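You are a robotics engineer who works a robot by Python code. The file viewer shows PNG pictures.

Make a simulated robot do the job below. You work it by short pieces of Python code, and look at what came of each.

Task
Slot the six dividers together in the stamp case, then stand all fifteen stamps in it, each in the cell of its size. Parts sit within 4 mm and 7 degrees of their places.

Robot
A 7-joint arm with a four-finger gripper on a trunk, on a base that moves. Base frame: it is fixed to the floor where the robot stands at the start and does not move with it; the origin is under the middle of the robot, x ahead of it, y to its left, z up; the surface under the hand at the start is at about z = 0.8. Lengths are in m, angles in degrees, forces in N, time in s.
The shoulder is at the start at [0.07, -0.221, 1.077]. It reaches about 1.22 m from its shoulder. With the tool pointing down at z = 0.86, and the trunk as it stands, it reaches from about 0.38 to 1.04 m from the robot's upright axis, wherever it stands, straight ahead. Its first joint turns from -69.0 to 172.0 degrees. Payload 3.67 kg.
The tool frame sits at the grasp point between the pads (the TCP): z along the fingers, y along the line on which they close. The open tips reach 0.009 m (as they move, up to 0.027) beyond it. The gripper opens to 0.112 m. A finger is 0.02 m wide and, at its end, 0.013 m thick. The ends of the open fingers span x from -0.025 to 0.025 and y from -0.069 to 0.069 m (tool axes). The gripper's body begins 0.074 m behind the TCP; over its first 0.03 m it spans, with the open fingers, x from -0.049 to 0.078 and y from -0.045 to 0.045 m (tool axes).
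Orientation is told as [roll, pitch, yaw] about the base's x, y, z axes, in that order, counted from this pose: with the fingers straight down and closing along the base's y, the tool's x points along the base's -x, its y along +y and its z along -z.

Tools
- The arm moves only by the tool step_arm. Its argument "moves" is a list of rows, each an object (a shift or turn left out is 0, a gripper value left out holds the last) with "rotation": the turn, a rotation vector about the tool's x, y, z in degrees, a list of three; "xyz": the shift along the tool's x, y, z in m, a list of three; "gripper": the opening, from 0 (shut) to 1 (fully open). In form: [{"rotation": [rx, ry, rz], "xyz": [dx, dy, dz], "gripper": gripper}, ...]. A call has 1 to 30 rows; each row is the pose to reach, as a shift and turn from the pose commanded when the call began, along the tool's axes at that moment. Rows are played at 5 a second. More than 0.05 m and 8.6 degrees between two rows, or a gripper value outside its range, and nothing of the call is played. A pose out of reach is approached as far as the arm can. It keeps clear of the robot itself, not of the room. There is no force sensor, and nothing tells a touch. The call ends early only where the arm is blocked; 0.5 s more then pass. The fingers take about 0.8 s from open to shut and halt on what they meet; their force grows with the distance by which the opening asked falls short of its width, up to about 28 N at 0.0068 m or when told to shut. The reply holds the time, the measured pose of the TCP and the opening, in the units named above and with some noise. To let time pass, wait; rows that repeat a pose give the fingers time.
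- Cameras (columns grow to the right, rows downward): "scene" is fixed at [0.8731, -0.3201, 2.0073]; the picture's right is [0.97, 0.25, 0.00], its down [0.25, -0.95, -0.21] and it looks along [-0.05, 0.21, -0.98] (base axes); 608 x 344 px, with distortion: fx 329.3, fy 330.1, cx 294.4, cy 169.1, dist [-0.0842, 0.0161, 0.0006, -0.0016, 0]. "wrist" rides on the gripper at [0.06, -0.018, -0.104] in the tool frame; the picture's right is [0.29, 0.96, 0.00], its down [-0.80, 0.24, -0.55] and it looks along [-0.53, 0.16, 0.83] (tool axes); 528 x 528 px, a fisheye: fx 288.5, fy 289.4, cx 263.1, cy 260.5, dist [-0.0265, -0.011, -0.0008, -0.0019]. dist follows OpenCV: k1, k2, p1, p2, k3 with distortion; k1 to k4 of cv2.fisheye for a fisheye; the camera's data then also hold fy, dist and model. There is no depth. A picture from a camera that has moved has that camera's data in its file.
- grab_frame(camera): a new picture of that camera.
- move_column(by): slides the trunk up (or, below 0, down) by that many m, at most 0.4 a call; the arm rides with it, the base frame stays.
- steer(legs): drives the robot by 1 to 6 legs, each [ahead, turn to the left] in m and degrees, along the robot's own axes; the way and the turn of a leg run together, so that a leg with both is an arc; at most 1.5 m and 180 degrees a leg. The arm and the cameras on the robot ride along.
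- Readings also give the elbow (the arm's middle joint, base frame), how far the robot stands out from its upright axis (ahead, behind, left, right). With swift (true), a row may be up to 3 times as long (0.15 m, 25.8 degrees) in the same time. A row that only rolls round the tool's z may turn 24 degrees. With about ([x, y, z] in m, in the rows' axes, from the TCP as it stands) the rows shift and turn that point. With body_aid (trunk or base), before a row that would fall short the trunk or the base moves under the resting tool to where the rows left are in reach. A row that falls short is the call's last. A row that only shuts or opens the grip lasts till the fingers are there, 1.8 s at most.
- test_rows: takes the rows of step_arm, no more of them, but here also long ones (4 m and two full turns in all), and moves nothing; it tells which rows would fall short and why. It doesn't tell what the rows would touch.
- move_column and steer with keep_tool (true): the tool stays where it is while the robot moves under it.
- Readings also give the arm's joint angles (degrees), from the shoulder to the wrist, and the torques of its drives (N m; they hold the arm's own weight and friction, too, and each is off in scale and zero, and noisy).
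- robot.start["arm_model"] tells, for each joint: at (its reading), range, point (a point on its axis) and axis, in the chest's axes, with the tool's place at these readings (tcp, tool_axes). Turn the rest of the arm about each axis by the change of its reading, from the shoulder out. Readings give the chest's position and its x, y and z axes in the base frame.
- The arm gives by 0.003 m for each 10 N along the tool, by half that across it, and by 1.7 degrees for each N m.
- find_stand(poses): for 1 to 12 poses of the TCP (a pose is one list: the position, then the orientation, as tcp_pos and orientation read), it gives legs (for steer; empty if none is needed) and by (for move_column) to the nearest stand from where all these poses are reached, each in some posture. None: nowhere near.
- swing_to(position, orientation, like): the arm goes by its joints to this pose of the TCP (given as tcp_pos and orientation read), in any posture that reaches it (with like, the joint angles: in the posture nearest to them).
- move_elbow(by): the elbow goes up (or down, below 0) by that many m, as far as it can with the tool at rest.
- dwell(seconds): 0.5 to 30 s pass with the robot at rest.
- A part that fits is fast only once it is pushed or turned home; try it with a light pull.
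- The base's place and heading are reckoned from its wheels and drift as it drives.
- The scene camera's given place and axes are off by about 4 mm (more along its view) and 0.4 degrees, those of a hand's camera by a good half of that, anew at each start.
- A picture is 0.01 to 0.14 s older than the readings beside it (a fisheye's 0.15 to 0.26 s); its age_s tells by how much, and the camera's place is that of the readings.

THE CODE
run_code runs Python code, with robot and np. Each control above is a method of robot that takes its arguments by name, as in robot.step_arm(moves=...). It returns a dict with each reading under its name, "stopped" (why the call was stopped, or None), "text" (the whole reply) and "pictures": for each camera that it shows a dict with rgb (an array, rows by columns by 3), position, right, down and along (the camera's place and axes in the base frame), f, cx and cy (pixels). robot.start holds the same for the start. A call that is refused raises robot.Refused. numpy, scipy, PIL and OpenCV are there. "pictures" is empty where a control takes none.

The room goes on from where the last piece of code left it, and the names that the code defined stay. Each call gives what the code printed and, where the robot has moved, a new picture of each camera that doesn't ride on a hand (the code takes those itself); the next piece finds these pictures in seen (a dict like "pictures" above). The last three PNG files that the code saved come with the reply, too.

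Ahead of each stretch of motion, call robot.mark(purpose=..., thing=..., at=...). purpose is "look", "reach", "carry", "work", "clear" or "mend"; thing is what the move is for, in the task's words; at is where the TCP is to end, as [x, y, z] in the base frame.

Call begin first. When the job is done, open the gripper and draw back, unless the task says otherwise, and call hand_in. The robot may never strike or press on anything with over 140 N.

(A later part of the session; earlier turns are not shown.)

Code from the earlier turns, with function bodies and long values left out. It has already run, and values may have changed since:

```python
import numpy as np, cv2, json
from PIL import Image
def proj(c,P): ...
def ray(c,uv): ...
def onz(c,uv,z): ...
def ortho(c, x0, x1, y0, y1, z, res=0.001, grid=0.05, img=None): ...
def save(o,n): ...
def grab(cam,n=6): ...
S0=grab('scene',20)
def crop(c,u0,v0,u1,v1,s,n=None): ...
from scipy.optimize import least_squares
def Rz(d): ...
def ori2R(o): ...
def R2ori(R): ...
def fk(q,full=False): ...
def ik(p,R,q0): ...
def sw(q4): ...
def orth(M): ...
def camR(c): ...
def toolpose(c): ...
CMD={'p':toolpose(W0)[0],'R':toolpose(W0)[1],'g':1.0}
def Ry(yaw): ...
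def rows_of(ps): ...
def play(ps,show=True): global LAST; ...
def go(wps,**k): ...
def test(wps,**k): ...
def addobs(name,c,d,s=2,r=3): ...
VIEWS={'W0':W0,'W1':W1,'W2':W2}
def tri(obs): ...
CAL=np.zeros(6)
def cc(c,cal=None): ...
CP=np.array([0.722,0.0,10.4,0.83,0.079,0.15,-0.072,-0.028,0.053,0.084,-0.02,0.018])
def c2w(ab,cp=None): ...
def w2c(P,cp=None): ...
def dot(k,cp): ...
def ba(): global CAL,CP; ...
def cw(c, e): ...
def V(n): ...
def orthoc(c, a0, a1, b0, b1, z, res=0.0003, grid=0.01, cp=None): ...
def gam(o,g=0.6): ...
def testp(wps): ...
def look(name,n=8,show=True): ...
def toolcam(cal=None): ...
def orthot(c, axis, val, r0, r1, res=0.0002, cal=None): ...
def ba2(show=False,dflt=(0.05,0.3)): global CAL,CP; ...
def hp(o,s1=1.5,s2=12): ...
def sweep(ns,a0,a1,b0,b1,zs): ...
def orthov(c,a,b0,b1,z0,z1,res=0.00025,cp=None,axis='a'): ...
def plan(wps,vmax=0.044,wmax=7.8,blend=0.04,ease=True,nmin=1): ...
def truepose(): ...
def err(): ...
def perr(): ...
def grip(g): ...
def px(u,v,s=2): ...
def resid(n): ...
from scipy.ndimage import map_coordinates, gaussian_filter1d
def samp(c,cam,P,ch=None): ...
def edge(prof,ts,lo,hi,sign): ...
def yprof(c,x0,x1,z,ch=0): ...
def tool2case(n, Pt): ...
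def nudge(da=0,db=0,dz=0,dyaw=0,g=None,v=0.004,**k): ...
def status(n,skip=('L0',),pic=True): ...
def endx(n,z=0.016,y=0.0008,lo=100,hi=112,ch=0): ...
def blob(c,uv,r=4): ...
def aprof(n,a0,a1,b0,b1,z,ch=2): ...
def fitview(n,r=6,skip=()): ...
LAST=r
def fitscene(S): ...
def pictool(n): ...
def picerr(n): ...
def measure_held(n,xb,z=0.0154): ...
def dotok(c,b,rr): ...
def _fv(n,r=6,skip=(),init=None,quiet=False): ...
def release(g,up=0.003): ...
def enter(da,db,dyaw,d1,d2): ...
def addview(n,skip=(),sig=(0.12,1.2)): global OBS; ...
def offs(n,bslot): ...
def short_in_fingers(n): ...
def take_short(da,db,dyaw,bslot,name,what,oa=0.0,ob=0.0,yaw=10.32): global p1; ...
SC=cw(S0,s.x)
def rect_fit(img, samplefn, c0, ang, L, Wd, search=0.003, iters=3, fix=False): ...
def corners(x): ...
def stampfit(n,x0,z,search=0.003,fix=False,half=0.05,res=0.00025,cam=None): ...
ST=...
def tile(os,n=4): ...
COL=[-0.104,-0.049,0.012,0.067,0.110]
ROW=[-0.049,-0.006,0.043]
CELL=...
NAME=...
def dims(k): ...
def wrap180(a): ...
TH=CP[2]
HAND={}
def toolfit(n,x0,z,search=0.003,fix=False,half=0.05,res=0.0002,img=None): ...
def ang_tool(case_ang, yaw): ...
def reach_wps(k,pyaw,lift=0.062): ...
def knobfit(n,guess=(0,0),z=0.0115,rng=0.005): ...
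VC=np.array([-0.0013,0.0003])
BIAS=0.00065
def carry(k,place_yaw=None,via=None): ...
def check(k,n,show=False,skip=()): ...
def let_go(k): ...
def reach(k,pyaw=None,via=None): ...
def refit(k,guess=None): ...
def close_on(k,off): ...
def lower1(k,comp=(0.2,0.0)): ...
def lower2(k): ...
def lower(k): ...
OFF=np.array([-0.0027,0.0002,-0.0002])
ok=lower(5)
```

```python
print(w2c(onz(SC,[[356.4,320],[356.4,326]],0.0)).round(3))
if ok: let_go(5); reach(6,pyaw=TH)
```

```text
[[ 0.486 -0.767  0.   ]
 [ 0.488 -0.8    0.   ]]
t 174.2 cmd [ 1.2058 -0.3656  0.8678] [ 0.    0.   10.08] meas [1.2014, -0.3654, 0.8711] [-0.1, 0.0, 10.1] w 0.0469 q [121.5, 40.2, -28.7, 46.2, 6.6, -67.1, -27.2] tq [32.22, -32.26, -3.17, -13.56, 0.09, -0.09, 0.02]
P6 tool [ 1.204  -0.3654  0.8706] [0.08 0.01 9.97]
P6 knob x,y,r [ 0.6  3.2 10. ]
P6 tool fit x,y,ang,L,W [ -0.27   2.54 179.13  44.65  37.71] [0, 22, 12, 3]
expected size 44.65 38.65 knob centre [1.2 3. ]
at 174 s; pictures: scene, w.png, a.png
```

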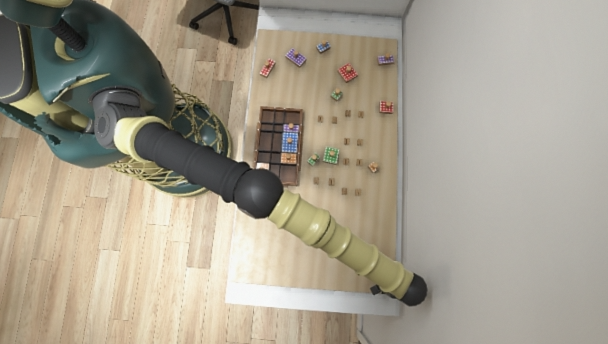

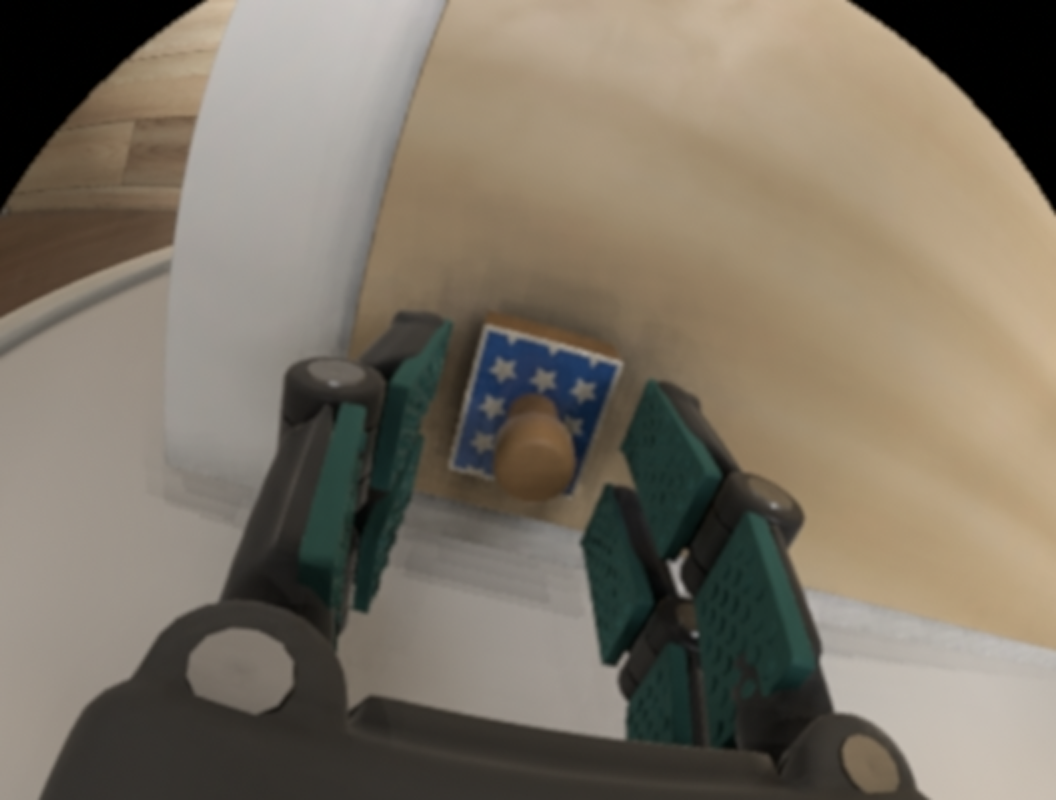

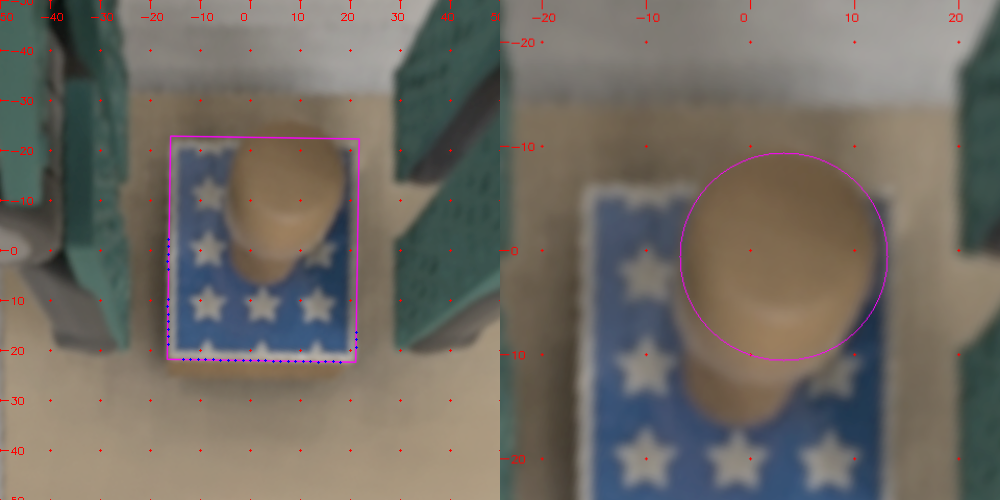

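```python
def close_on(k,off,dz=0.0):
    d=np.asarray(off)-VC; p1=CMD['p']+CMD['R']@np.r_[d,dz]; R=CMD['R'].copy()
    ps=[(CMD['p']+0.8*(p1-CMD['p']),R,0.32),(p1,R,0.24),(p1,R,0.0)]
    play(ps); n='G%d'%k; look(n,show=False)
    x0=HAND[k]['pre'].copy(); x0[:2]=VC; x0[3:5]=np.array(dims(k)[:2])+BIAS
    x,cnt,o=toolfit(n,x0,0.0392,0.002,fix=True); HAND[k]['g']=x; save(o,'g.png')
    ok=0.012<LAST['gripper_width']<0.0195 and np.linalg.norm(x[:2]-VC)<0.0015 and abs(x[2]-x0[2])<6 and abs(toolpose(VIEWS[n])[0][2]-0.8675)<0.0016
    if not ok: print('CHECK GRIP')
    return ok
print(LAST['chest position'])
if close_on(6,(-0.0014,0.00286),0.0028): o=carry(6)
```

```text
[0.1035, 0.017, 1.0799]
t 176.9 cmd [ 1.2055 -0.363   0.865 ] [ 0.    0.   10.08] meas [1.201, -0.3625, 0.8665] [-0.1, 0.1, 10.1] w 0.0159 q [119.0, 40.7, -28.8, 44.0, 8.8, -68.0, -28.1] tq [33.23, -28.86, -3.64, -14.11, 0.22, -0.05, -0.03]
G6 tool [ 1.2013 -0.3642  0.8647] [ 0.11  0.14 10.08]
G6 tool fit x,y,ang,L,W [ -1.85  19.72 179.8   44.65  38.65] [0, 7, 0, 0]
CHECK GRIP
at 177 s; pictures: scene, g.png
```

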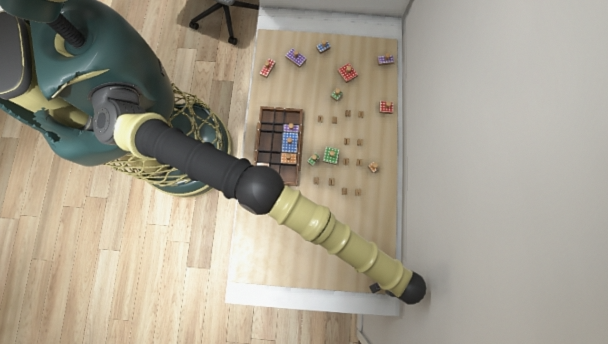

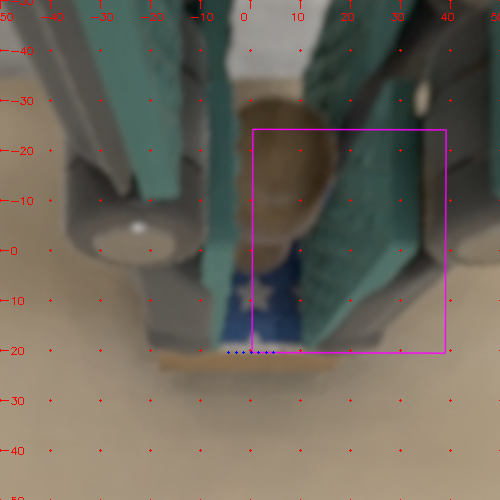

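```python
print(LAST['text'])
def frontedges(n,k,x0,ztop):
    # top front edge (white->wood) and lower front edge (wood->outside), as lines x(y) in the tool frame
    c=VIEWS[n]; t=toolcam(); a=wrap180(x0[2]); half=x0[3]/2 if abs(a)<45 else x0[4]/2; wid=x0[4] if abs(a)<45 else x0[3]
    rot=a if abs(a)<45 else wrap180(a+90); out=[]
    for z,chan in ((ztop,'w'),(ztop+0.013,'b')):
        pts=[]
        for y in np.arange(-wid/2+0.002,wid/2-0.0015,0.0005):
            xc=x0[0]+half/np.cos(np.radians(rot))-np.tan(np.radians(rot))*y; xs=xc+np.arange(-0.003,0.003,0.00005)
            X,Y=np.meshgrid(xs,y+x0[1]+np.array([-.0003,0,.0003]),indexing='ij'); uv=proj(t,np.stack([X,Y,np.full_like(X,z)],-1))
            rgb=np.stack([map_coordinates(c['rgb'][...,i].astype(float),[uv[...,1],uv[...,0]],order=3,prefilter=False).mean(1) for i in range(3)],1)
            if chan=='w':
                p=rgb.min(1); g=-np.gradient(p); i=20+np.argmax(g[20:-20])
                inner=rgb[i-14]; outer=rgb[min(i+16,len(xs)-1)]
                if not(inner.min()/inner.max()>0.72 and inner[0]>=inner[1]-2 and inner.min()>1.35*outer.min() and outer[0]>1.25*outer[2]): continue
            else:
                g=np.linalg.norm(np.gradient(np.log(rgb+10),axis=0),axis=1); i=35+np.argmax(g[35:-30])
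                if rgb[i-16,0]<1.25*rgb[i-16,2]: continue
            w=np.clip(g[i-12:i+13]-0.6*g[i],0,None); pts.append((y+x0[1],(w*xs[i-12:i+13]).sum()/w.sum()))
        pts=np.array(pts)
        if len(pts)<6: out.append(None); continue
        s=least_squares(lambda q:(q[0]+q[1]*pts[:,0]-pts[:,1])/0.00008,[np.median(pts[:,1]),-np.tan(np.radians(rot))],loss='soft_l1',x_scale=[1e-3,1e-2]); s=least_squares(lambda q:(q[0]+q[1]*pts[:,0]-pts[:,1])/0.00008,s.x,loss='cauchy',x_scale=[1e-3,1e-2])
        inl=np.abs(s.fun)<2; out.append((round(s.x[0]*1000,2),round(-np.degrees(np.arctan(s.x[1])),2),int(inl.sum()),round(np.ptp(pts[inl,0])*1000,1) if inl.any() else 0))
    return out
for n,k,z in (('G14',14,.0392),('H14',14,.0392),('G15',15,.0392),('H15',15,.0392),('H4',4,.0392),('H5',5,.0392),('G6',6,.0365)):
    x0=HAND[k]['g'].copy(); x0[:2]=VC
    print(n,HAND[k]['g'][2].round(2),frontedges(n,k,x0,z)); knobfit(n,VC,rng=0.004)
```

```text
time_s: 176.9
tcp_pos: [1.201, -0.3625, 0.8665]
orientation: [-0.1, 0.1, 10.1]
gripper_width: 0.0159
joint angles: [119.0, 40.7, -28.8, 44.0, 8.8, -68.0, -28.1]
joint torques: [33.23, -28.86, -3.64, -14.11, 0.22, -0.05, -0.03]
elbow: [0.7612, -0.2229, 1.236]
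joints allow a turn about the tool's z of: [210.0, -160.0]
trunk travel left (down, up): [-0.525, 0.315]
robot x, y, heading: [0.0972, 0.0294, 33.1]
stands out: [0.777, 0.28, 0.3, 0.996]
chest position: [0.098, 0.0247, 1.0801]
chest axes: [[0.8382, 0.5454, -0.0004], [-0.5454, 0.8381, 0.0032], [0.002, -0.0024, 1.0]]
G14 -90.11 [(np.float64(21.13), np.float64(-0.08), 68, np.float64(57.0)), (np.float64(21.43), np.float64(0.09), 118, np.float64(58.5))]
G14 knob x,y,r [-3.   1.8  8.4]
H14 -90.11 [(np.float64(21.13), np.float64(-0.19), 66, np.float64(59.0)), (np.float64(21.53), np.float64(-0.15), 119, np.float64(59.0))]
H14 knob x,y,r [-2.1  1.1  9.1]
G15 178.58 [(np.float64(26.85), np.float64(-1.41), 58, np.float64(35.0)), (np.float64(27.04), np.float64(-1.31), 67, np.float64(34.0))]
G15 knob x,y,r [-3.5  1.6  8.4]
H15 178.58 [(np.float64(27.02), np.float64(-1.33), 71, np.float64(35.0)), (np.float64(27.46), np.float64(-1.34), 71, np.float64(35.0))]
H15 knob x,y,r [-2.5  1.2  9.1]
H4 93.86 [(np.float64(26.95), np.float64(3.98), 141, np.float64(70.0)), (np.float64(27.58), np.float64(4.04), 141, np.float64(70.0))]
H4 knob x,y,r [-3.6  2.1  8.4]
H5 1.27 [(np.float64(27.21), np.float64(0.93), 47, np.float64(23.0)), (np.float64(27.82), np.float64(0.84), 47, np.float64(23.0))]
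H5 knob x,y,r [-1.6 -1.1 10. ]
G6 179.8 [(np.float64(21.17), np.float64(-0.63), 33, np.float64(16.0)), (np.float64(21.62), np.float64(0.02), 56, np.float64(34.5))]
G6 knob x,y,r [-4.9  1.2  8.4]
at 177 s; pictures: none, as the robot has not moved
```

```python
def handfit(k,n,x0,z):
    L,Wd,ca=dims(k); x=x0.copy(); x[3:5]=L+BIAS,Wd+BIAS
    a=wrap180(x[2]); half=x[3]/2 if abs(a)<45 else x[4]/2; rot=a if abs(a)<45 else wrap180(a+90)
    for it in range(2):
        e=frontedges(n,k,x,z); es=[q for q in e if q is not None]
        w=np.array([q[2]*q[3]**2 for q in es]); r2=float(np.dot(w,[q[1] for q in es])/w.sum())
        x[2]+=r2-rot; rot=r2
        if e[0] is not None: x[0]=e[0][0]/1000-half/np.cos(np.radians(rot))
        else: print('no top edge')
    x[1]=0.00022
    try:
        xr,cnt,_=rect_fit(VIEWS[n]['rgb'],lambda P: proj(toolcam(),np.concatenate([P,np.full(P.shape[:-1]+(1,),z)],-1)),x[:2],x[2],x[3],x[4],0.001,iters=1,fix=True)
        lat=cnt[2:] if abs(a)<45 else cnt[:2]
        if min(lat)>=3 and abs(xr[1]-x[1])<0.001: x[1]=xr[1]
    except Exception as ex: pass
    half_=0.045; res=0.0002; o=gam(orthot(VIEWS[n],'z',z,(-half_,half_),(-half_,half_),res,CAL),0.7)[:450,:450].copy()
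    P=corners(x); cv2.polylines(o,[np.round(np.stack([(P[:,1]+half_)/res,(P[:,0]+half_)/res],1)*16).astype(np.int32)],True,(255,0,255),1,cv2.LINE_AA,4)
    print(n,'in hand',(x[:3]*[1e3,1e3,1]).round(2),[None if q is None else tuple(float(v) for v in q) for q in e]); return x,o
def grip_measure(k,n):
    L,Wd,ca=dims(k); x0=HAND[k]['pre'].copy(); x0[:2]=VC
    x,o=handfit(k,n,x0,0.0392); a=wrap180(x[2]); half=x[3]/2 if abs(a)<45 else x[4]/2
    cx=toolcam()['position']; z=cx[2]+(0.0392-cx[2])*(cx[0]-(-0.00125+half))/(cx[0]-(x[0]+half)); print('top of block at tool z %.1f'%(z*1000))
    z=0.0392+0.8*(z-0.0392); x,o=handfit(k,n,x,z); HAND[k]['z']=z; HAND[k]['g']=x; save(o,'g.png')
    return 0.012<LAST['gripper_width']<0.0195 and abs(z-0.0392)<0.004 and abs(x[2]-x0[2])<6
def close_on(k,off,dz=0.0):
    d=np.asarray(off)-VC; p1=CMD['p']+CMD['R']@np.r_[d,dz]; R=CMD['R'].copy()
    play([(CMD['p']+0.8*(p1-CMD['p']),R,0.32),(p1,R,0.24),(p1,R,0.0)]); n='G%d'%k; look(n,show=False)
    ok=grip_measure(k,n)
    if not ok: print('CHECK GRIP')
    return ok
def check(k,n,show=False,skip=()):
    L,Wd,ca=dims(k); c,r=CELL[k]
    look(n,show=show); fitview(n,skip=skip); z=HAND[k].get('z',0.0392); zb=z+0.0168
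    x,o=handfit(k,n,HAND[k].get('h',HAND[k]['g']),z); HAND[k]['h']=x
    e=np.array([np.cos(np.radians(x[2])),np.sin(np.radians(x[2]))])
    P=tool2case(n,[[x[0],x[1],zb-0.004],[x[0]+e[0]*.03,x[1]+e[1]*.03,zb-0.004],[x[0],x[1],zb]])
    d=P[1]-P[0]; dy=wrap180(ca-np.degrees(np.arctan2(d[1],d[0])))
    da,db=(ROW[r]-P[0,0])*1000,(COL[c]-P[0,1])*1000
    print('need da %.2f db %.2f dyaw %.2f; bottom z %.1f'%(da,db,dy,P[2,2]*1000),'picerr',*picerr(n))
    save(o,'a.png'); HAND[k]['need']=(da,db,dy,P[2,2]*1000); return da,db,dy,P[2,2]*1000
def carry(k,place_yaw=None,via=None):
    L,Wd,ca=dims(k); c,r=CELL[k]; x=HAND[k]['g']; py=TH if place_yaw is None else place_yaw; dz=HAND[k].get('z',0.0392)-0.0392
    yaw=py+wrap180(TH+ca+x[2]-py); R=Ry(yaw)
    tg=c2w(np.array([ROW[r],COL[c],0.8955+dz])-OFF)-R@np.r_[x[:2],0]; yaw+=0.1
    p0=CMD['p'].copy()
    wps=[(np.r_[p0[:2],0.932],None,0,0.03)]+(via or [])+[(np.r_[tg[:2],0.936],yaw,0),(tg+[0,0,0.004],yaw,0,0.016),(tg,yaw,0,0.004)]
    ps=plan(wps,blend=0.02,wmax=8.2)
    t=robot.test_rows(moves=rows_of(ps)[:30])['text']
    if 'every row is in reach' not in t: print(t); return
    robot.mark(purpose='carry',thing=NAME[k]+' stamp to its cell',at=np.r_[tg[:2],0.872].tolist())
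    r_=play(ps)
    if r_['stopped']: return
    robot.dwell(seconds=0.5)
    return check(k,'H%d'%k,True)
def lower2(k):
    da,db,dy,z=HAND[k]['need']; h=HAND[k]['h'].copy(); dz=HAND[k].get('z',0.0392)-0.0392
    zc=CMD['p'][2]; p=CMD['p']+Rz(CP[2])@np.array([da*0.5,db*0.5,0])/1000; R=Rz(dy*0.5)@CMD['R']; D=(zc-0.8712-dz)*1000
    play([(p-[0,0,f*D/1000],R,0.0) for f in (0.25,0.6,0.87,1.0)],show=False); print('tq',LAST['joint torques'])
    da,db,dy,z=check(k,'J%d'%k); x=HAND[k]['h']
    Image.open('a.png').save('j.png')
    if z>818.8 or np.linalg.norm(x[:2]-h[:2])>0.001: print('NOT DOWN?'); return False
    return True
if grip_measure(6,'G6'): o=carry(6)
```

```text
G6 in hand [ -1.89   0.22 179.92] [(20.44, -0.65, 33.0, 16.0), (20.98, -0.01, 58.0, 35.0)]
top of block at tool z 36.8
G6 in hand [ -1.38   0.22 179.95] [(20.95, -0.61, 32.0, 15.5), (21.44, 0.01, 59.0, 35.0)]
t 182.2 cmd [ 0.6881 -0.0579  0.8938] [ 0.    0.   10.13] meas [0.684, -0.0574, 0.8954] [0.2, 0.2, 10.2] w 0.0159 q [159.7, 3.6, -25.5, 139.6, 15.5, -21.3, -16.7] tq [19.54, -12.1, -2.96, -6.03, -0.09, 0.0, 0.03]
H6 tool [ 0.6855 -0.0587  0.8937] [ 0.17  0.17 10.14]
H6 dots [('N0', 0.14), ('N1', 0.06), ('N2', 0.12), ('N3', 0.07), ('F1', 0.18), ('R0', 0.07), ('R1', 0.21), ('L0', 0.32), ('L1', 0.28)] VE [-0.09  0.02 -0.13 -0.26  0.66  0.28]
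H6 in hand [ -1.34   0.22 180.08] [(20.99, 1.59, 30.0, 14.5), (21.65, -0.03, 71.0, 35.0)]
need da 0.35 db 0.07 dyaw 0.15; bottom z 839.8 picerr [-2.83  0.05  0.1 ] [ 0.09  0.2  -0.12]
at 183 s; pictures: scene, g.png, w.png, a.png
```

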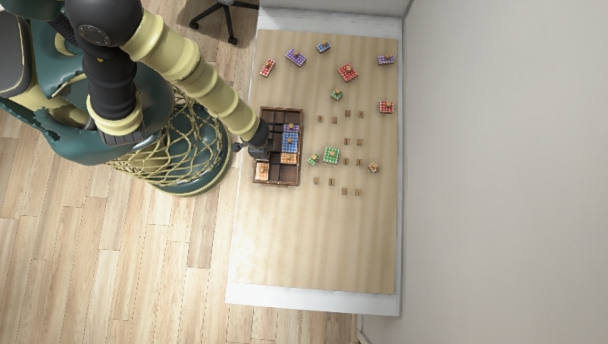

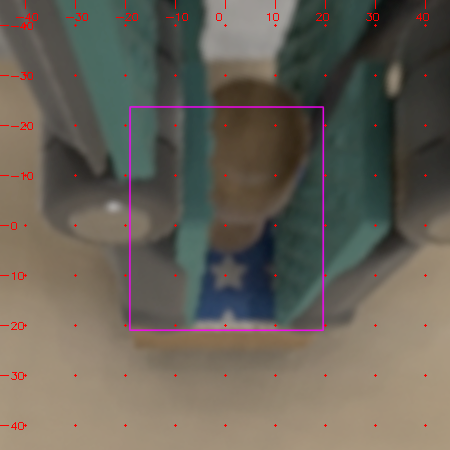

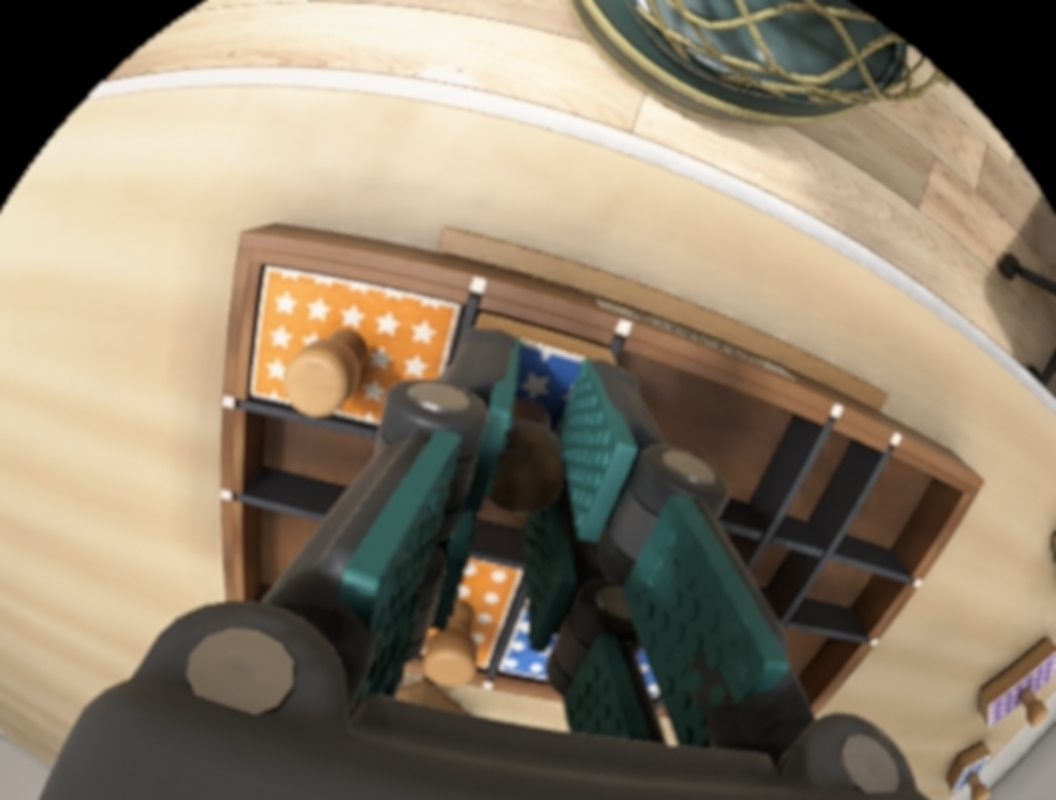

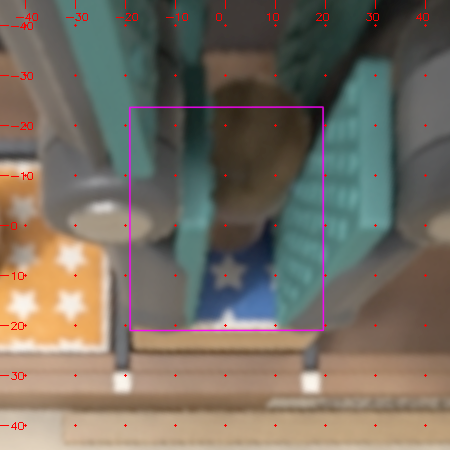

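```python
if lower(6): let_go(6); reach(10)
```

```text
tq [19.95, -11.96, -3.41, -4.25, 0.07, -0.57, 0.09]
I6 tool [ 0.6865 -0.0589  0.8823] [-0.01  0.03 10.18]
I6 dots [('N0', 0.15), ('N1', 0.1), ('N2', 0.1), ('N3', 0.03), ('F1', 0.19), ('R0', 0.07), ('R1', 0.04), ('L0', 0.12), ('L1', 0.17)] VE [-0.    0.06 -0.16 -1.04  1.54  0.51]
I6 in hand [ -1.33   0.22 179.58] [(21.0, 1.67, 32.0, 15.5), (21.01, -0.68, 59.0, 32.5)]
need da -0.05 db -0.60 dyaw -0.36; bottom z 828.6 picerr [-2.68  0.73  0.71] [-0.    0.08 -0.26]
tq [20.11, -12.39, -2.53, -5.22, 0.21, -0.15, -0.01]
J6 tool [ 0.6867 -0.0584  0.8707] [-0.08  0.07 10.02]
J6 dots [('N0', 0.15), ('N1', 0.08), ('N2', 0.13), ('N3', 0.07), ('R0', 0.06), ('R1', 0.29), ('L0', 0.18), ('L1', 0.15)] VE [ 0.03  0.18 -0.08 -0.45 -0.46 -0.79]
J6 in hand [ -1.82   0.22 180.03] [(20.51, -0.38, 23.0, 11.0), (21.04, 0.06, 43.0, 31.0)]
need da -0.69 db 0.86 dyaw 0.17; bottom z 815.6 picerr [-2.36 -0.42  0.44] [-0.02  0.25 -0.16]
t 188.9 cmd [ 0.8702 -0.0176  0.8678] [ 0.    0.   62.58] meas [0.868, -0.0184, 0.868] [-0.1, 0.1, 62.6] w 0.0469 q [148.7, 15.9, -17.6, 114.9, -7.6, -30.8, -46.2] tq [28.02, -20.13, 1.07, -8.53, 0.08, 0.02, 0.0]
P10 tool [ 0.8702 -0.0188  0.8675] [-0.05  0.2  62.59]
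P10 knob x,y,r [-0.4  2.5  9.3]
P10 tool fit x,y,ang,L,W [  0.53   2.17 179.91  44.65  26.17] [0, 14, 19, 16]
expected size 44.65 26.650000000000002 knob centre [0.2 2.3]
at 189 s; pictures: scene, j.png, w.png, a.png
```

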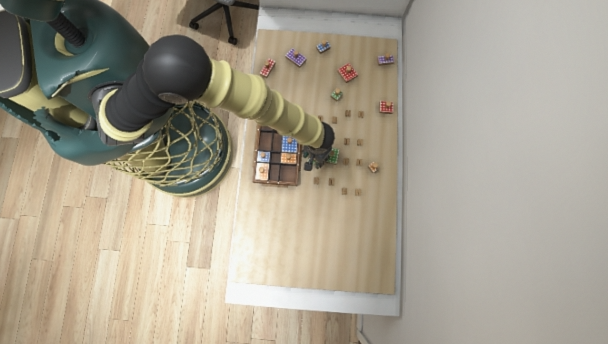

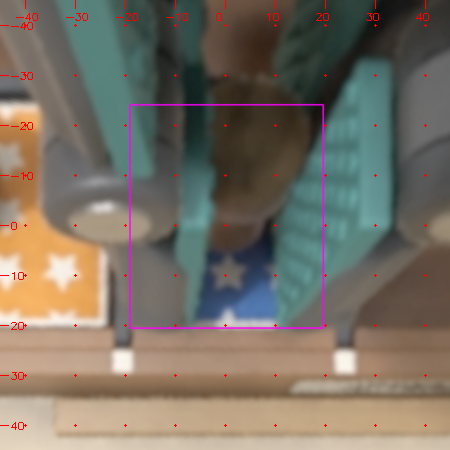

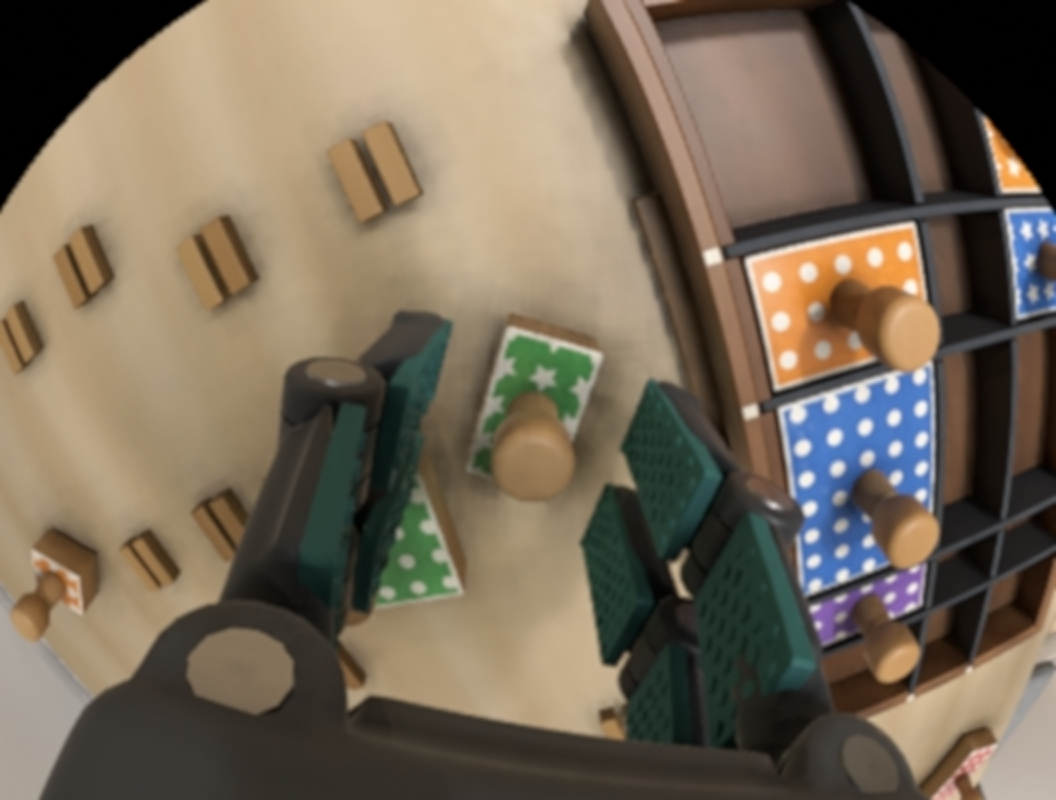

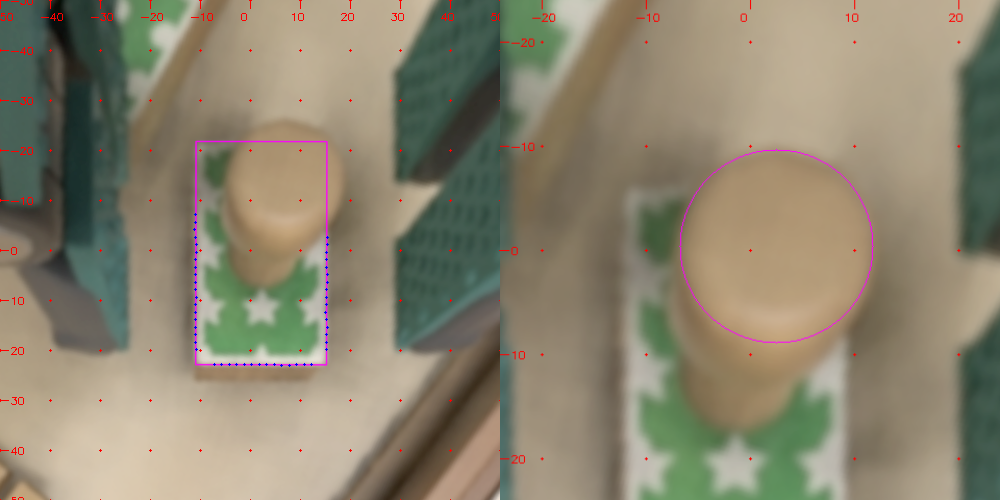

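```python
if close_on(10,(0.0004,0.0022)): o=carry(10)
```

```text
t 190.0 cmd [ 0.8678 -0.0183  0.8678] [ 0.    0.   62.58] meas [0.8654, -0.0178, 0.8682] [-0.1, 0.1, 62.6] w 0.0159 q [148.9, 15.9, -17.7, 115.4, -7.7, -30.5, -46.2] tq [27.36, -18.49, -0.16, -8.03, -0.01, -0.19, -0.01]
G10 tool [ 0.8649 -0.0193  0.8664] [-0.07  0.1  62.53]
G10 in hand [ -1.33   0.22 179.92] [(21.0, -0.17, 37.0, 18.0), (21.42, -0.03, 43.0, 22.5)]
top of block at tool z 38.9
G10 in hand [ -1.27   0.22 179.92] [(21.06, -0.17, 36.0, 17.5), (21.48, -0.03, 42.0, 22.5)]
t 193.4 cmd [0.6679 0.0564 0.8955] [-0.   0.  10.1] meas [0.6644, 0.0569, 0.8947] [0.0, 0.2, 10.3] w 0.0159 q [158.1, -5.0, -12.2, 137.9, 23.1, -23.4, -8.3] tq [21.1, -0.43, -3.91, -6.79, -0.12, -0.15, 0.03]
H10 tool [0.665  0.0563 0.8953] [-0.12  0.28 10.32]
H10 dots [('N0', 0.15), ('N1', 0.04), ('N2', 0.15), ('N3', 0.08), ('F3', 0.02), ('R0', 0.08)] VE [ 0.02  0.06 -0.1   0.65  0.3  -0.02]
H10 in hand [ -1.35   0.22 179.97] [(20.98, -0.66, 24.0, 11.5), (21.77, 0.05, 47.0, 23.0)]
need da -0.26 db -0.32 dyaw -0.17; bottom z 839.4 picerr [-2.21  0.61 -0.28] [-0.1   0.34  0.12]
at 194 s; pictures: scene, g.png, w.png, a.png
```

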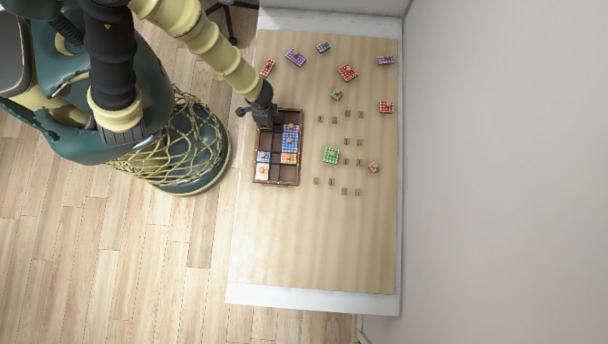

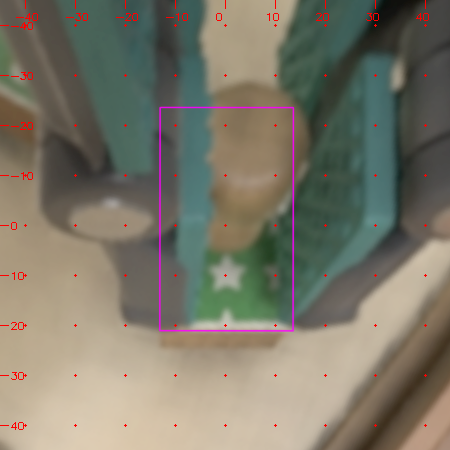

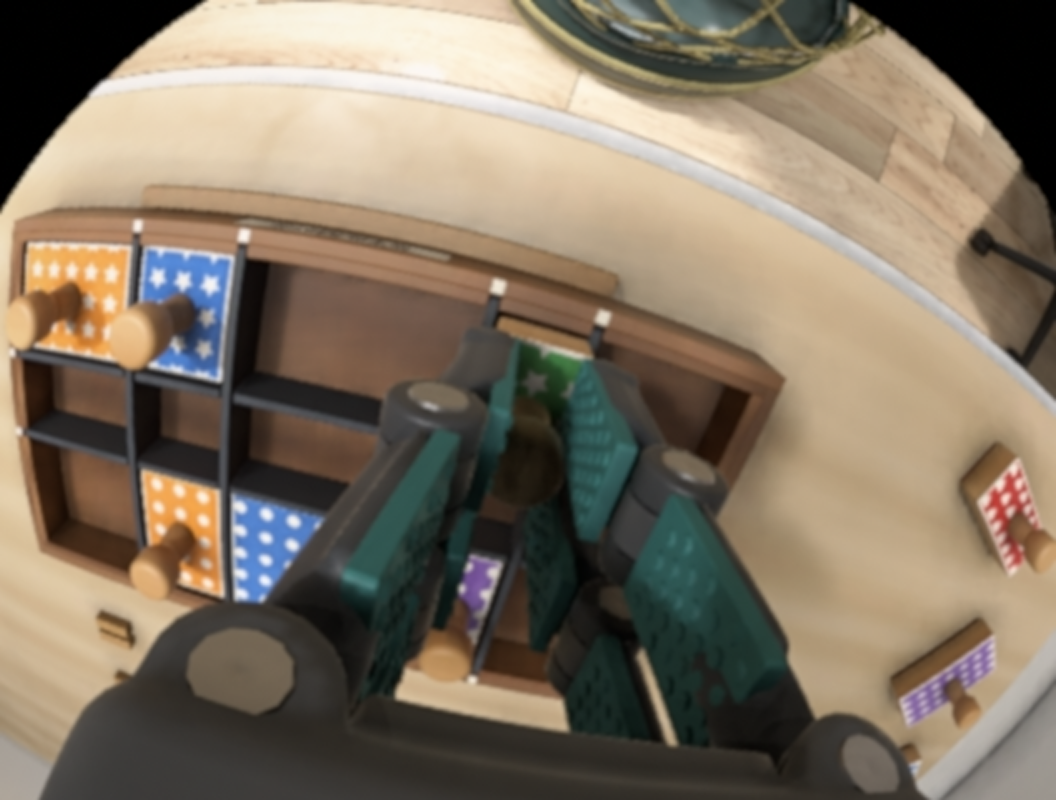

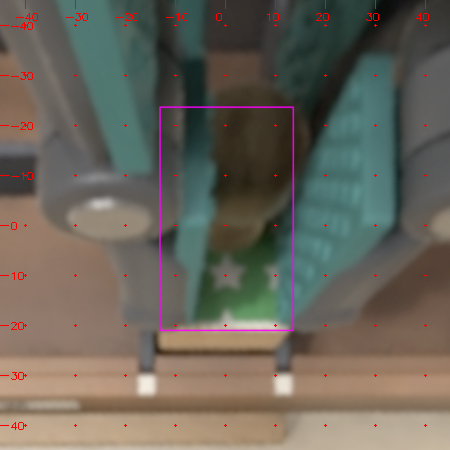

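```python
if lower(10): let_go(10); reach(3)
```

```text
tq [21.79, -1.66, -4.05, -6.34, 0.2, -0.06, 0.01]
I10 tool [0.6655 0.0557 0.8829] [-0.16  0.19  9.79]
I10 dots [('N0', 0.07), ('N1', 0.09), ('N2', 0.24), ('N3', 0.09), ('F2', 0.39), ('F3', 0.39)] VE [ 0.01  0.12 -0.11 -0.05 -0.1   2.  ]
I10 in hand [ -1.22   0.22 178.92] [(21.11, 0.5, 28.0, 13.5), (21.06, -1.61, 38.0, 20.0)]
need da 0.39 db 0.72 dyaw -0.68; bottom z 829.1 picerr [-2.3  -0.07  0.78] [-0.13  0.31 -0.25]
tq [21.24, -0.61, -4.83, -3.52, -0.3, -0.45, 0.03]
J10 tool [0.6652 0.0564 0.8717] [-0.06  0.09  9.78]
J10 dots [('N0', 0.01), ('N1', 0.05), ('N2', 0.09), ('N3', 0.06)] VE [-0.04 -0.01 -0.09  0.31  0.25  0.67]
J10 in hand [ -1.77   0.22 175.93] [(20.61, -0.86, 22.0, 10.5), (21.63, -6.91, 13.0, 14.5)]
need da -0.89 db -0.20 dyaw -3.68; bottom z 816.6 picerr [-1.97  0.47  1.38] [-0.11  0.08  0.1 ]
t 200.9 cmd [1.0902 0.0075 0.8678] [ -0.     0.   -38.42] meas [1.0876, 0.0073, 0.8681] [-0.1, 0.3, -38.3] w 0.0467 q [124.5, 5.2, -34.2, 78.3, 31.2, -54.6, 27.2] tq [39.44, -11.8, -11.43, -9.86, 0.09, 0.07, -0.09]
P3 tool [1.0888 0.0067 0.8671] [ -0.09   0.27 -38.19]
P3 knob x,y,r [ 0.9 -1.4  9.5]
P3 tool fit x,y,ang,L,W [   1.15   -1.91 -180.15   32.65   26.65] [0, 13, 0, 4]
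expected size 32.65 26.650000000000002 knob centre [ 1.5 -1.6]
at 201 s; pictures: scene, j.png, w.png, a.png
```

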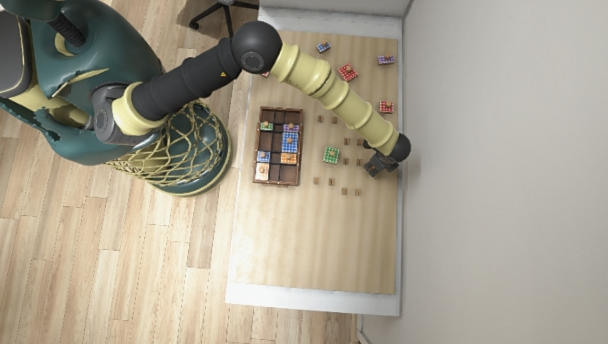

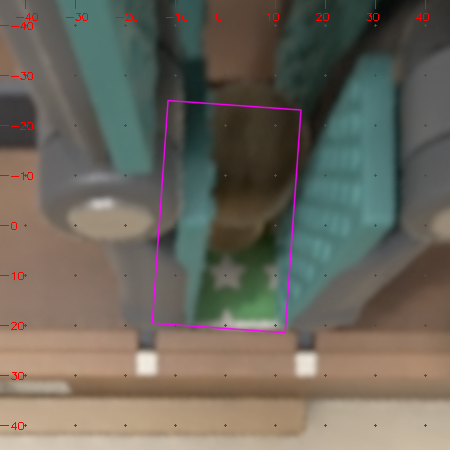

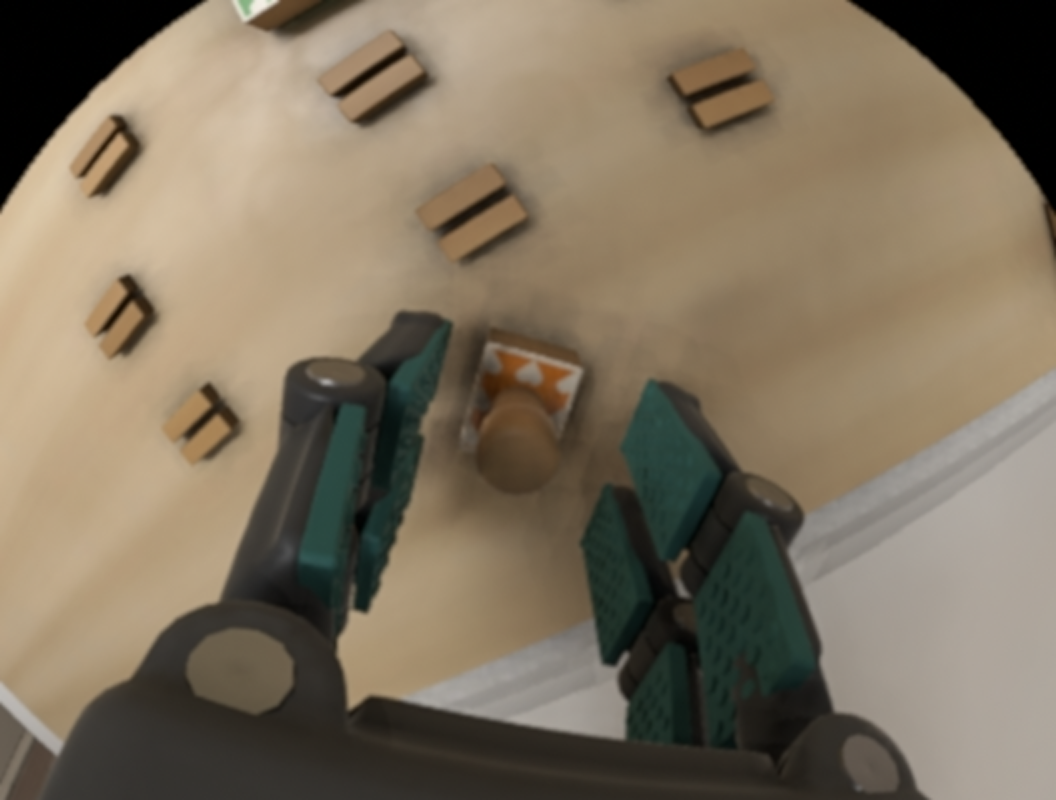

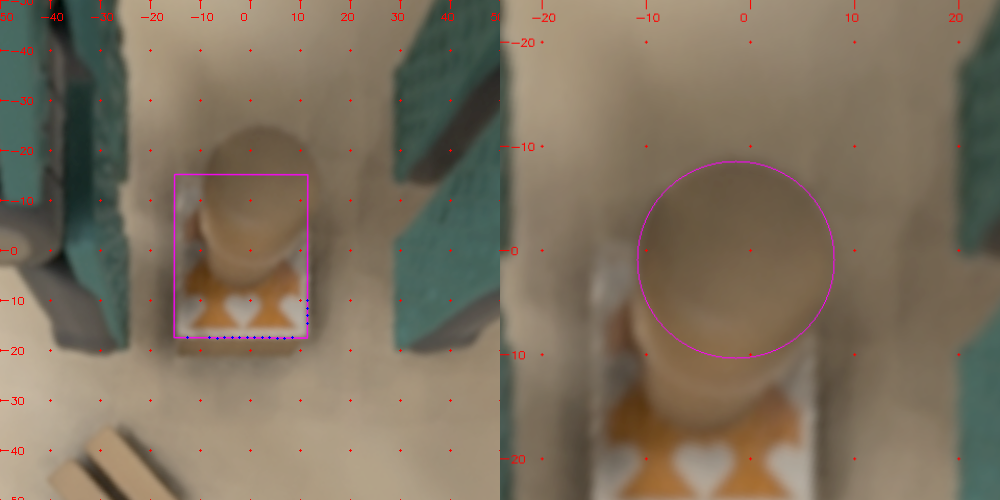

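```python
def check(k,n,show=False,skip=()):
    L,Wd,ca=dims(k); c,r=CELL[k]
    look(n,show=show); fitview(n,skip=skip); z=HAND[k].get('z',0.0392); zb=z+0.0168
    prev=HAND[k].get('h',HAND[k]['g']).copy()
    try: x,o=handfit(k,n,prev,z); save(o,'a.png')
    except Exception as ex: print('handfit failed',ex); x=prev
    if n[0] in 'IJ': x[2]=prev[2]      # inside the cell the lower edge is hidden
    HAND[k]['h']=x
    e=np.array([np.cos(np.radians(x[2])),np.sin(np.radians(x[2]))])
    P=tool2case(n,[[x[0],x[1],zb-0.004],[x[0]+e[0]*.03,x[1]+e[1]*.03,zb-0.004],[x[0],x[1],zb]])
    d=P[1]-P[0]; dy=wrap180(ca-np.degrees(np.arctan2(d[1],d[0])))
    da,db=(ROW[r]-P[0,0])*1000,(COL[c]-P[0,1])*1000
    print('need da %.2f db %.2f dyaw %.2f; bottom z %.1f'%(da,db,dy,P[2,2]*1000),'picerr',*picerr(n))
    HAND[k]['need']=(da,db,dy,P[2,2]*1000); return da,db,dy,P[2,2]*1000
ok=close_on(3,(0.0012,-0.0017))
```

```text
t 202.0 cmd [1.087  0.0074 0.8678] [ -0.     0.   -38.42] meas [1.0831, 0.0066, 0.8671] [-0.1, 0.3, -38.2] w 0.0158 q [124.8, 5.1, -34.1, 79.0, 31.2, -54.3, 27.0] tq [39.69, -12.74, -11.86, -10.95, 0.1, -0.24, -0.03]
G3 tool [1.0849 0.0052 0.8684] [ -0.1    0.27 -38.27]
no top edge
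no top edge
G3 in hand [  -1.3     0.22 -179.02] [None, (15.48, 0.98, 19.0, 17.0)]
top of block at tool z 39.0
no top edge
no top edge
G3 in hand [  -1.3     0.22 -178.86] [None, (15.54, 1.14, 21.0, 17.0)]
at 202 s; pictures: scene, g.png
```

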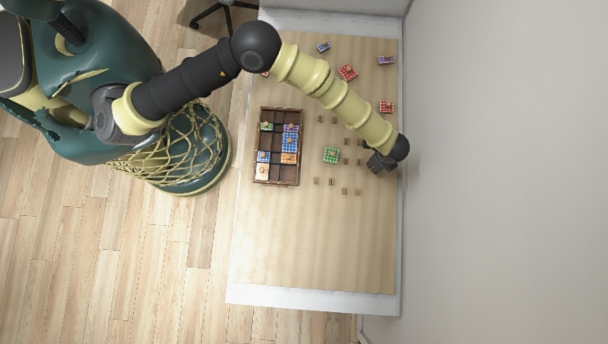

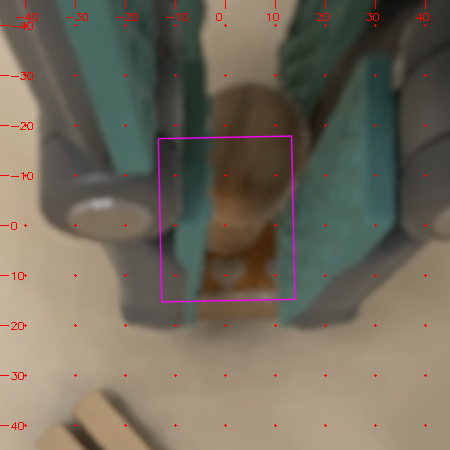

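```python
if ok: o=carry(3)
```

```text
t 205.6 cmd [0.7102 0.0639 0.8956] [ 0.    0.   11.32] meas [0.7056, 0.0635, 0.8969] [-0.1, 0.1, 11.2] w 0.0158 q [155.5, -4.6, -13.9, 132.8, 22.6, -26.0, -9.5] tq [23.23, -1.27, -5.07, -6.93, 0.09, -0.02, 0.05]
H3 tool [0.7071 0.0621 0.8946] [-0.21  0.2  11.19]
H3 dots [('N0', 0.14), ('N1', 0.15), ('N2', 0.14), ('N3', 0.08), ('F0', 0.07), ('F1', 0.01), ('F3', 0.31), ('R0', 0.19), ('R1', 0.13), ('L0', 0.2)] VE [ 0.08 -0.02 -0.12  0.04  0.88  1.28]
H3 in hand [  -1.37    0.22 -180.46] [(14.96, -0.16, 24.0, 13.5), (15.6, -0.65, 31.0, 15.0)]
need da 0.48 db 0.68 dyaw -1.45; bottom z 840.1 picerr [-3.1  -0.36  0.4 ] [-0.14  0.16 -0.25]
at 206 s; pictures: scene, w.png, a.png
```

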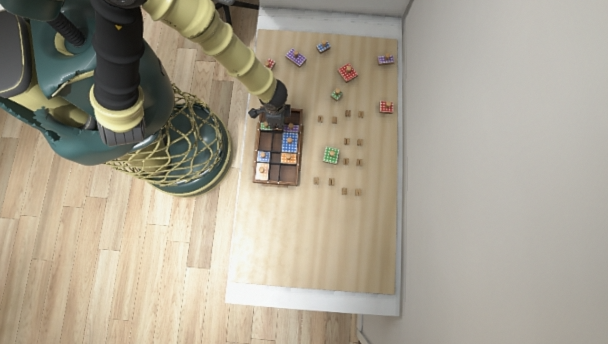

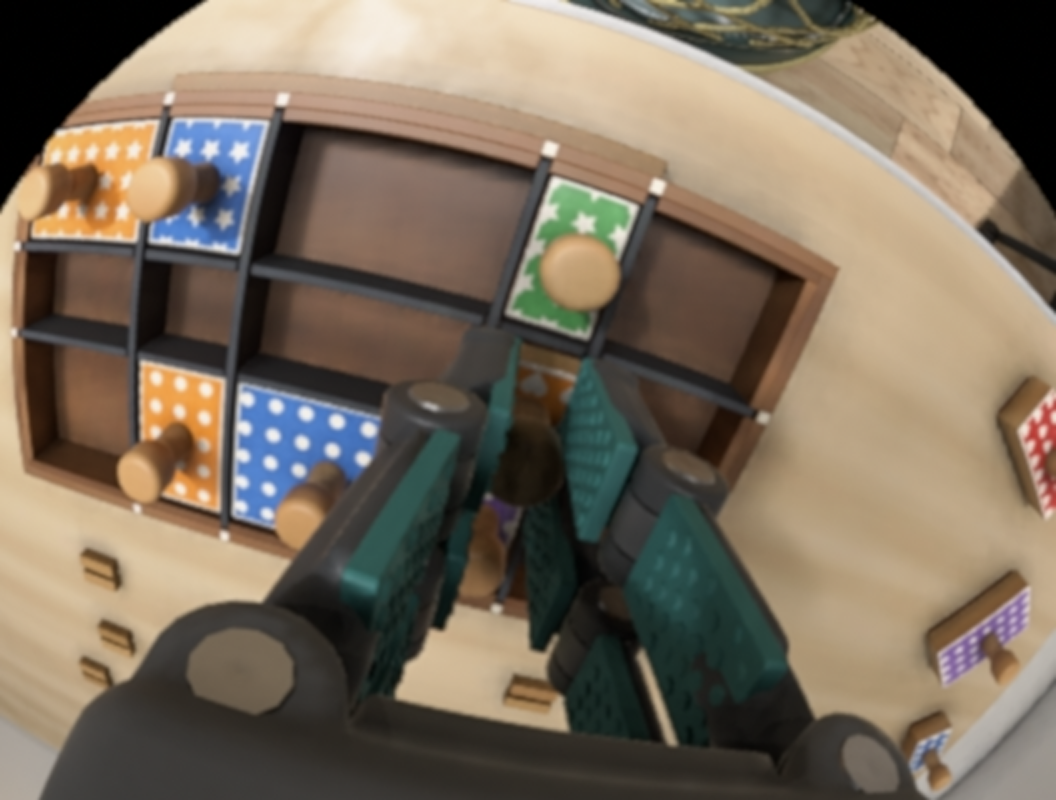

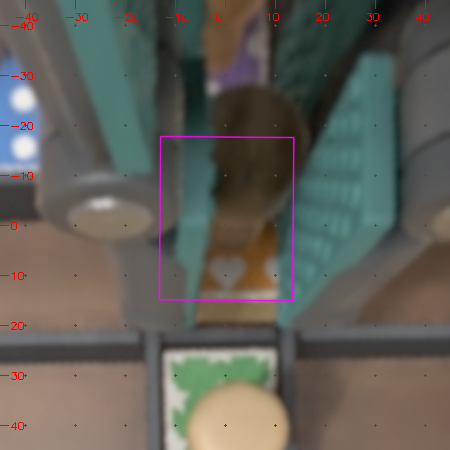

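```python
n_=list(HAND[3]['need']); n_[2]=-1.1; HAND[3]['need']=tuple(n_); HAND[3]['h'][2]+=0.35
if lower(3): let_go(3); reach(9)
```

```text
tq [24.16, -1.3, -4.81, -7.13, -0.06, 0.0, -0.06]
I3 tool [0.7074 0.0637 0.8844] [-0.02  0.13 10.14]
I3 dots [('N0', 0.03), ('N1', 0.06), ('N2', 0.07), ('N3', 0.06), ('F0', 0.33), ('F1', 0.12), ('F3', 0.28), ('L0', 0.13), ('L1', 0.07)] VE [-0.17  0.01 -0.07  0.23  1.11 -0.44]
I3 in hand [  -1.32    0.22 -180.  ] [(15.01, 0.4, 30.0, 14.5), (14.27, -0.32, 32.0, 15.5)]
need da -0.11 db -0.63 dyaw -0.09; bottom z 828.0 picerr [-2.74  0.34  0.36] [-0.18  0.17 -0.16]
tq [22.44, -0.99, -4.33, -6.14, -0.18, 0.17, -0.08]
J3 tool [0.7067 0.0628 0.8723] [-0.1   0.04 10.15]
J3 dots [('N0', 0.11), ('N1', 0.11), ('N2', 0.13), ('N3', 0.1), ('F1', 0.07), ('L0', 0.07), ('L1', 0.04)] VE [-0.1   0.14 -0.1   1.37  1.21  0.96]
no top edge
no top edge
J3 in hand [  -1.32    0.22 -182.12] [None, (16.3, -2.12, 9.0, 4.0)]
need da -0.18 db 0.10 dyaw -0.08; bottom z 817.2 picerr [-2.6  -0.08  2.04] [-0.18  0.19 -0.12]
t 213.1 cmd [0.9265 0.0114 0.8678] [ 0.    0.   91.88] meas [0.9209, 0.0116, 0.8678] [0.0, 0.0, 91.8] w 0.0467 q [145.6, 21.2, -11.1, 106.3, -18.0, -36.5, -65.5] tq [30.54, -21.96, 4.21, -9.61, -0.01, 0.11, 0.09]
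P9 tool [0.9231 0.0096 0.8676] [-0.03 -0.04 91.76]
P9 knob x,y,r [-1.7 -0.3  9. ]
P9 tool fit x,y,ang,L,W [ -0.67  -0.38 180.01  56.59  48.31] [13, 29, 13, 4]
expected size 56.65 50.64999999999999 knob centre [-1.1 -0.5]
at 213 s; pictures: scene, j.png, w.png, a.png
```

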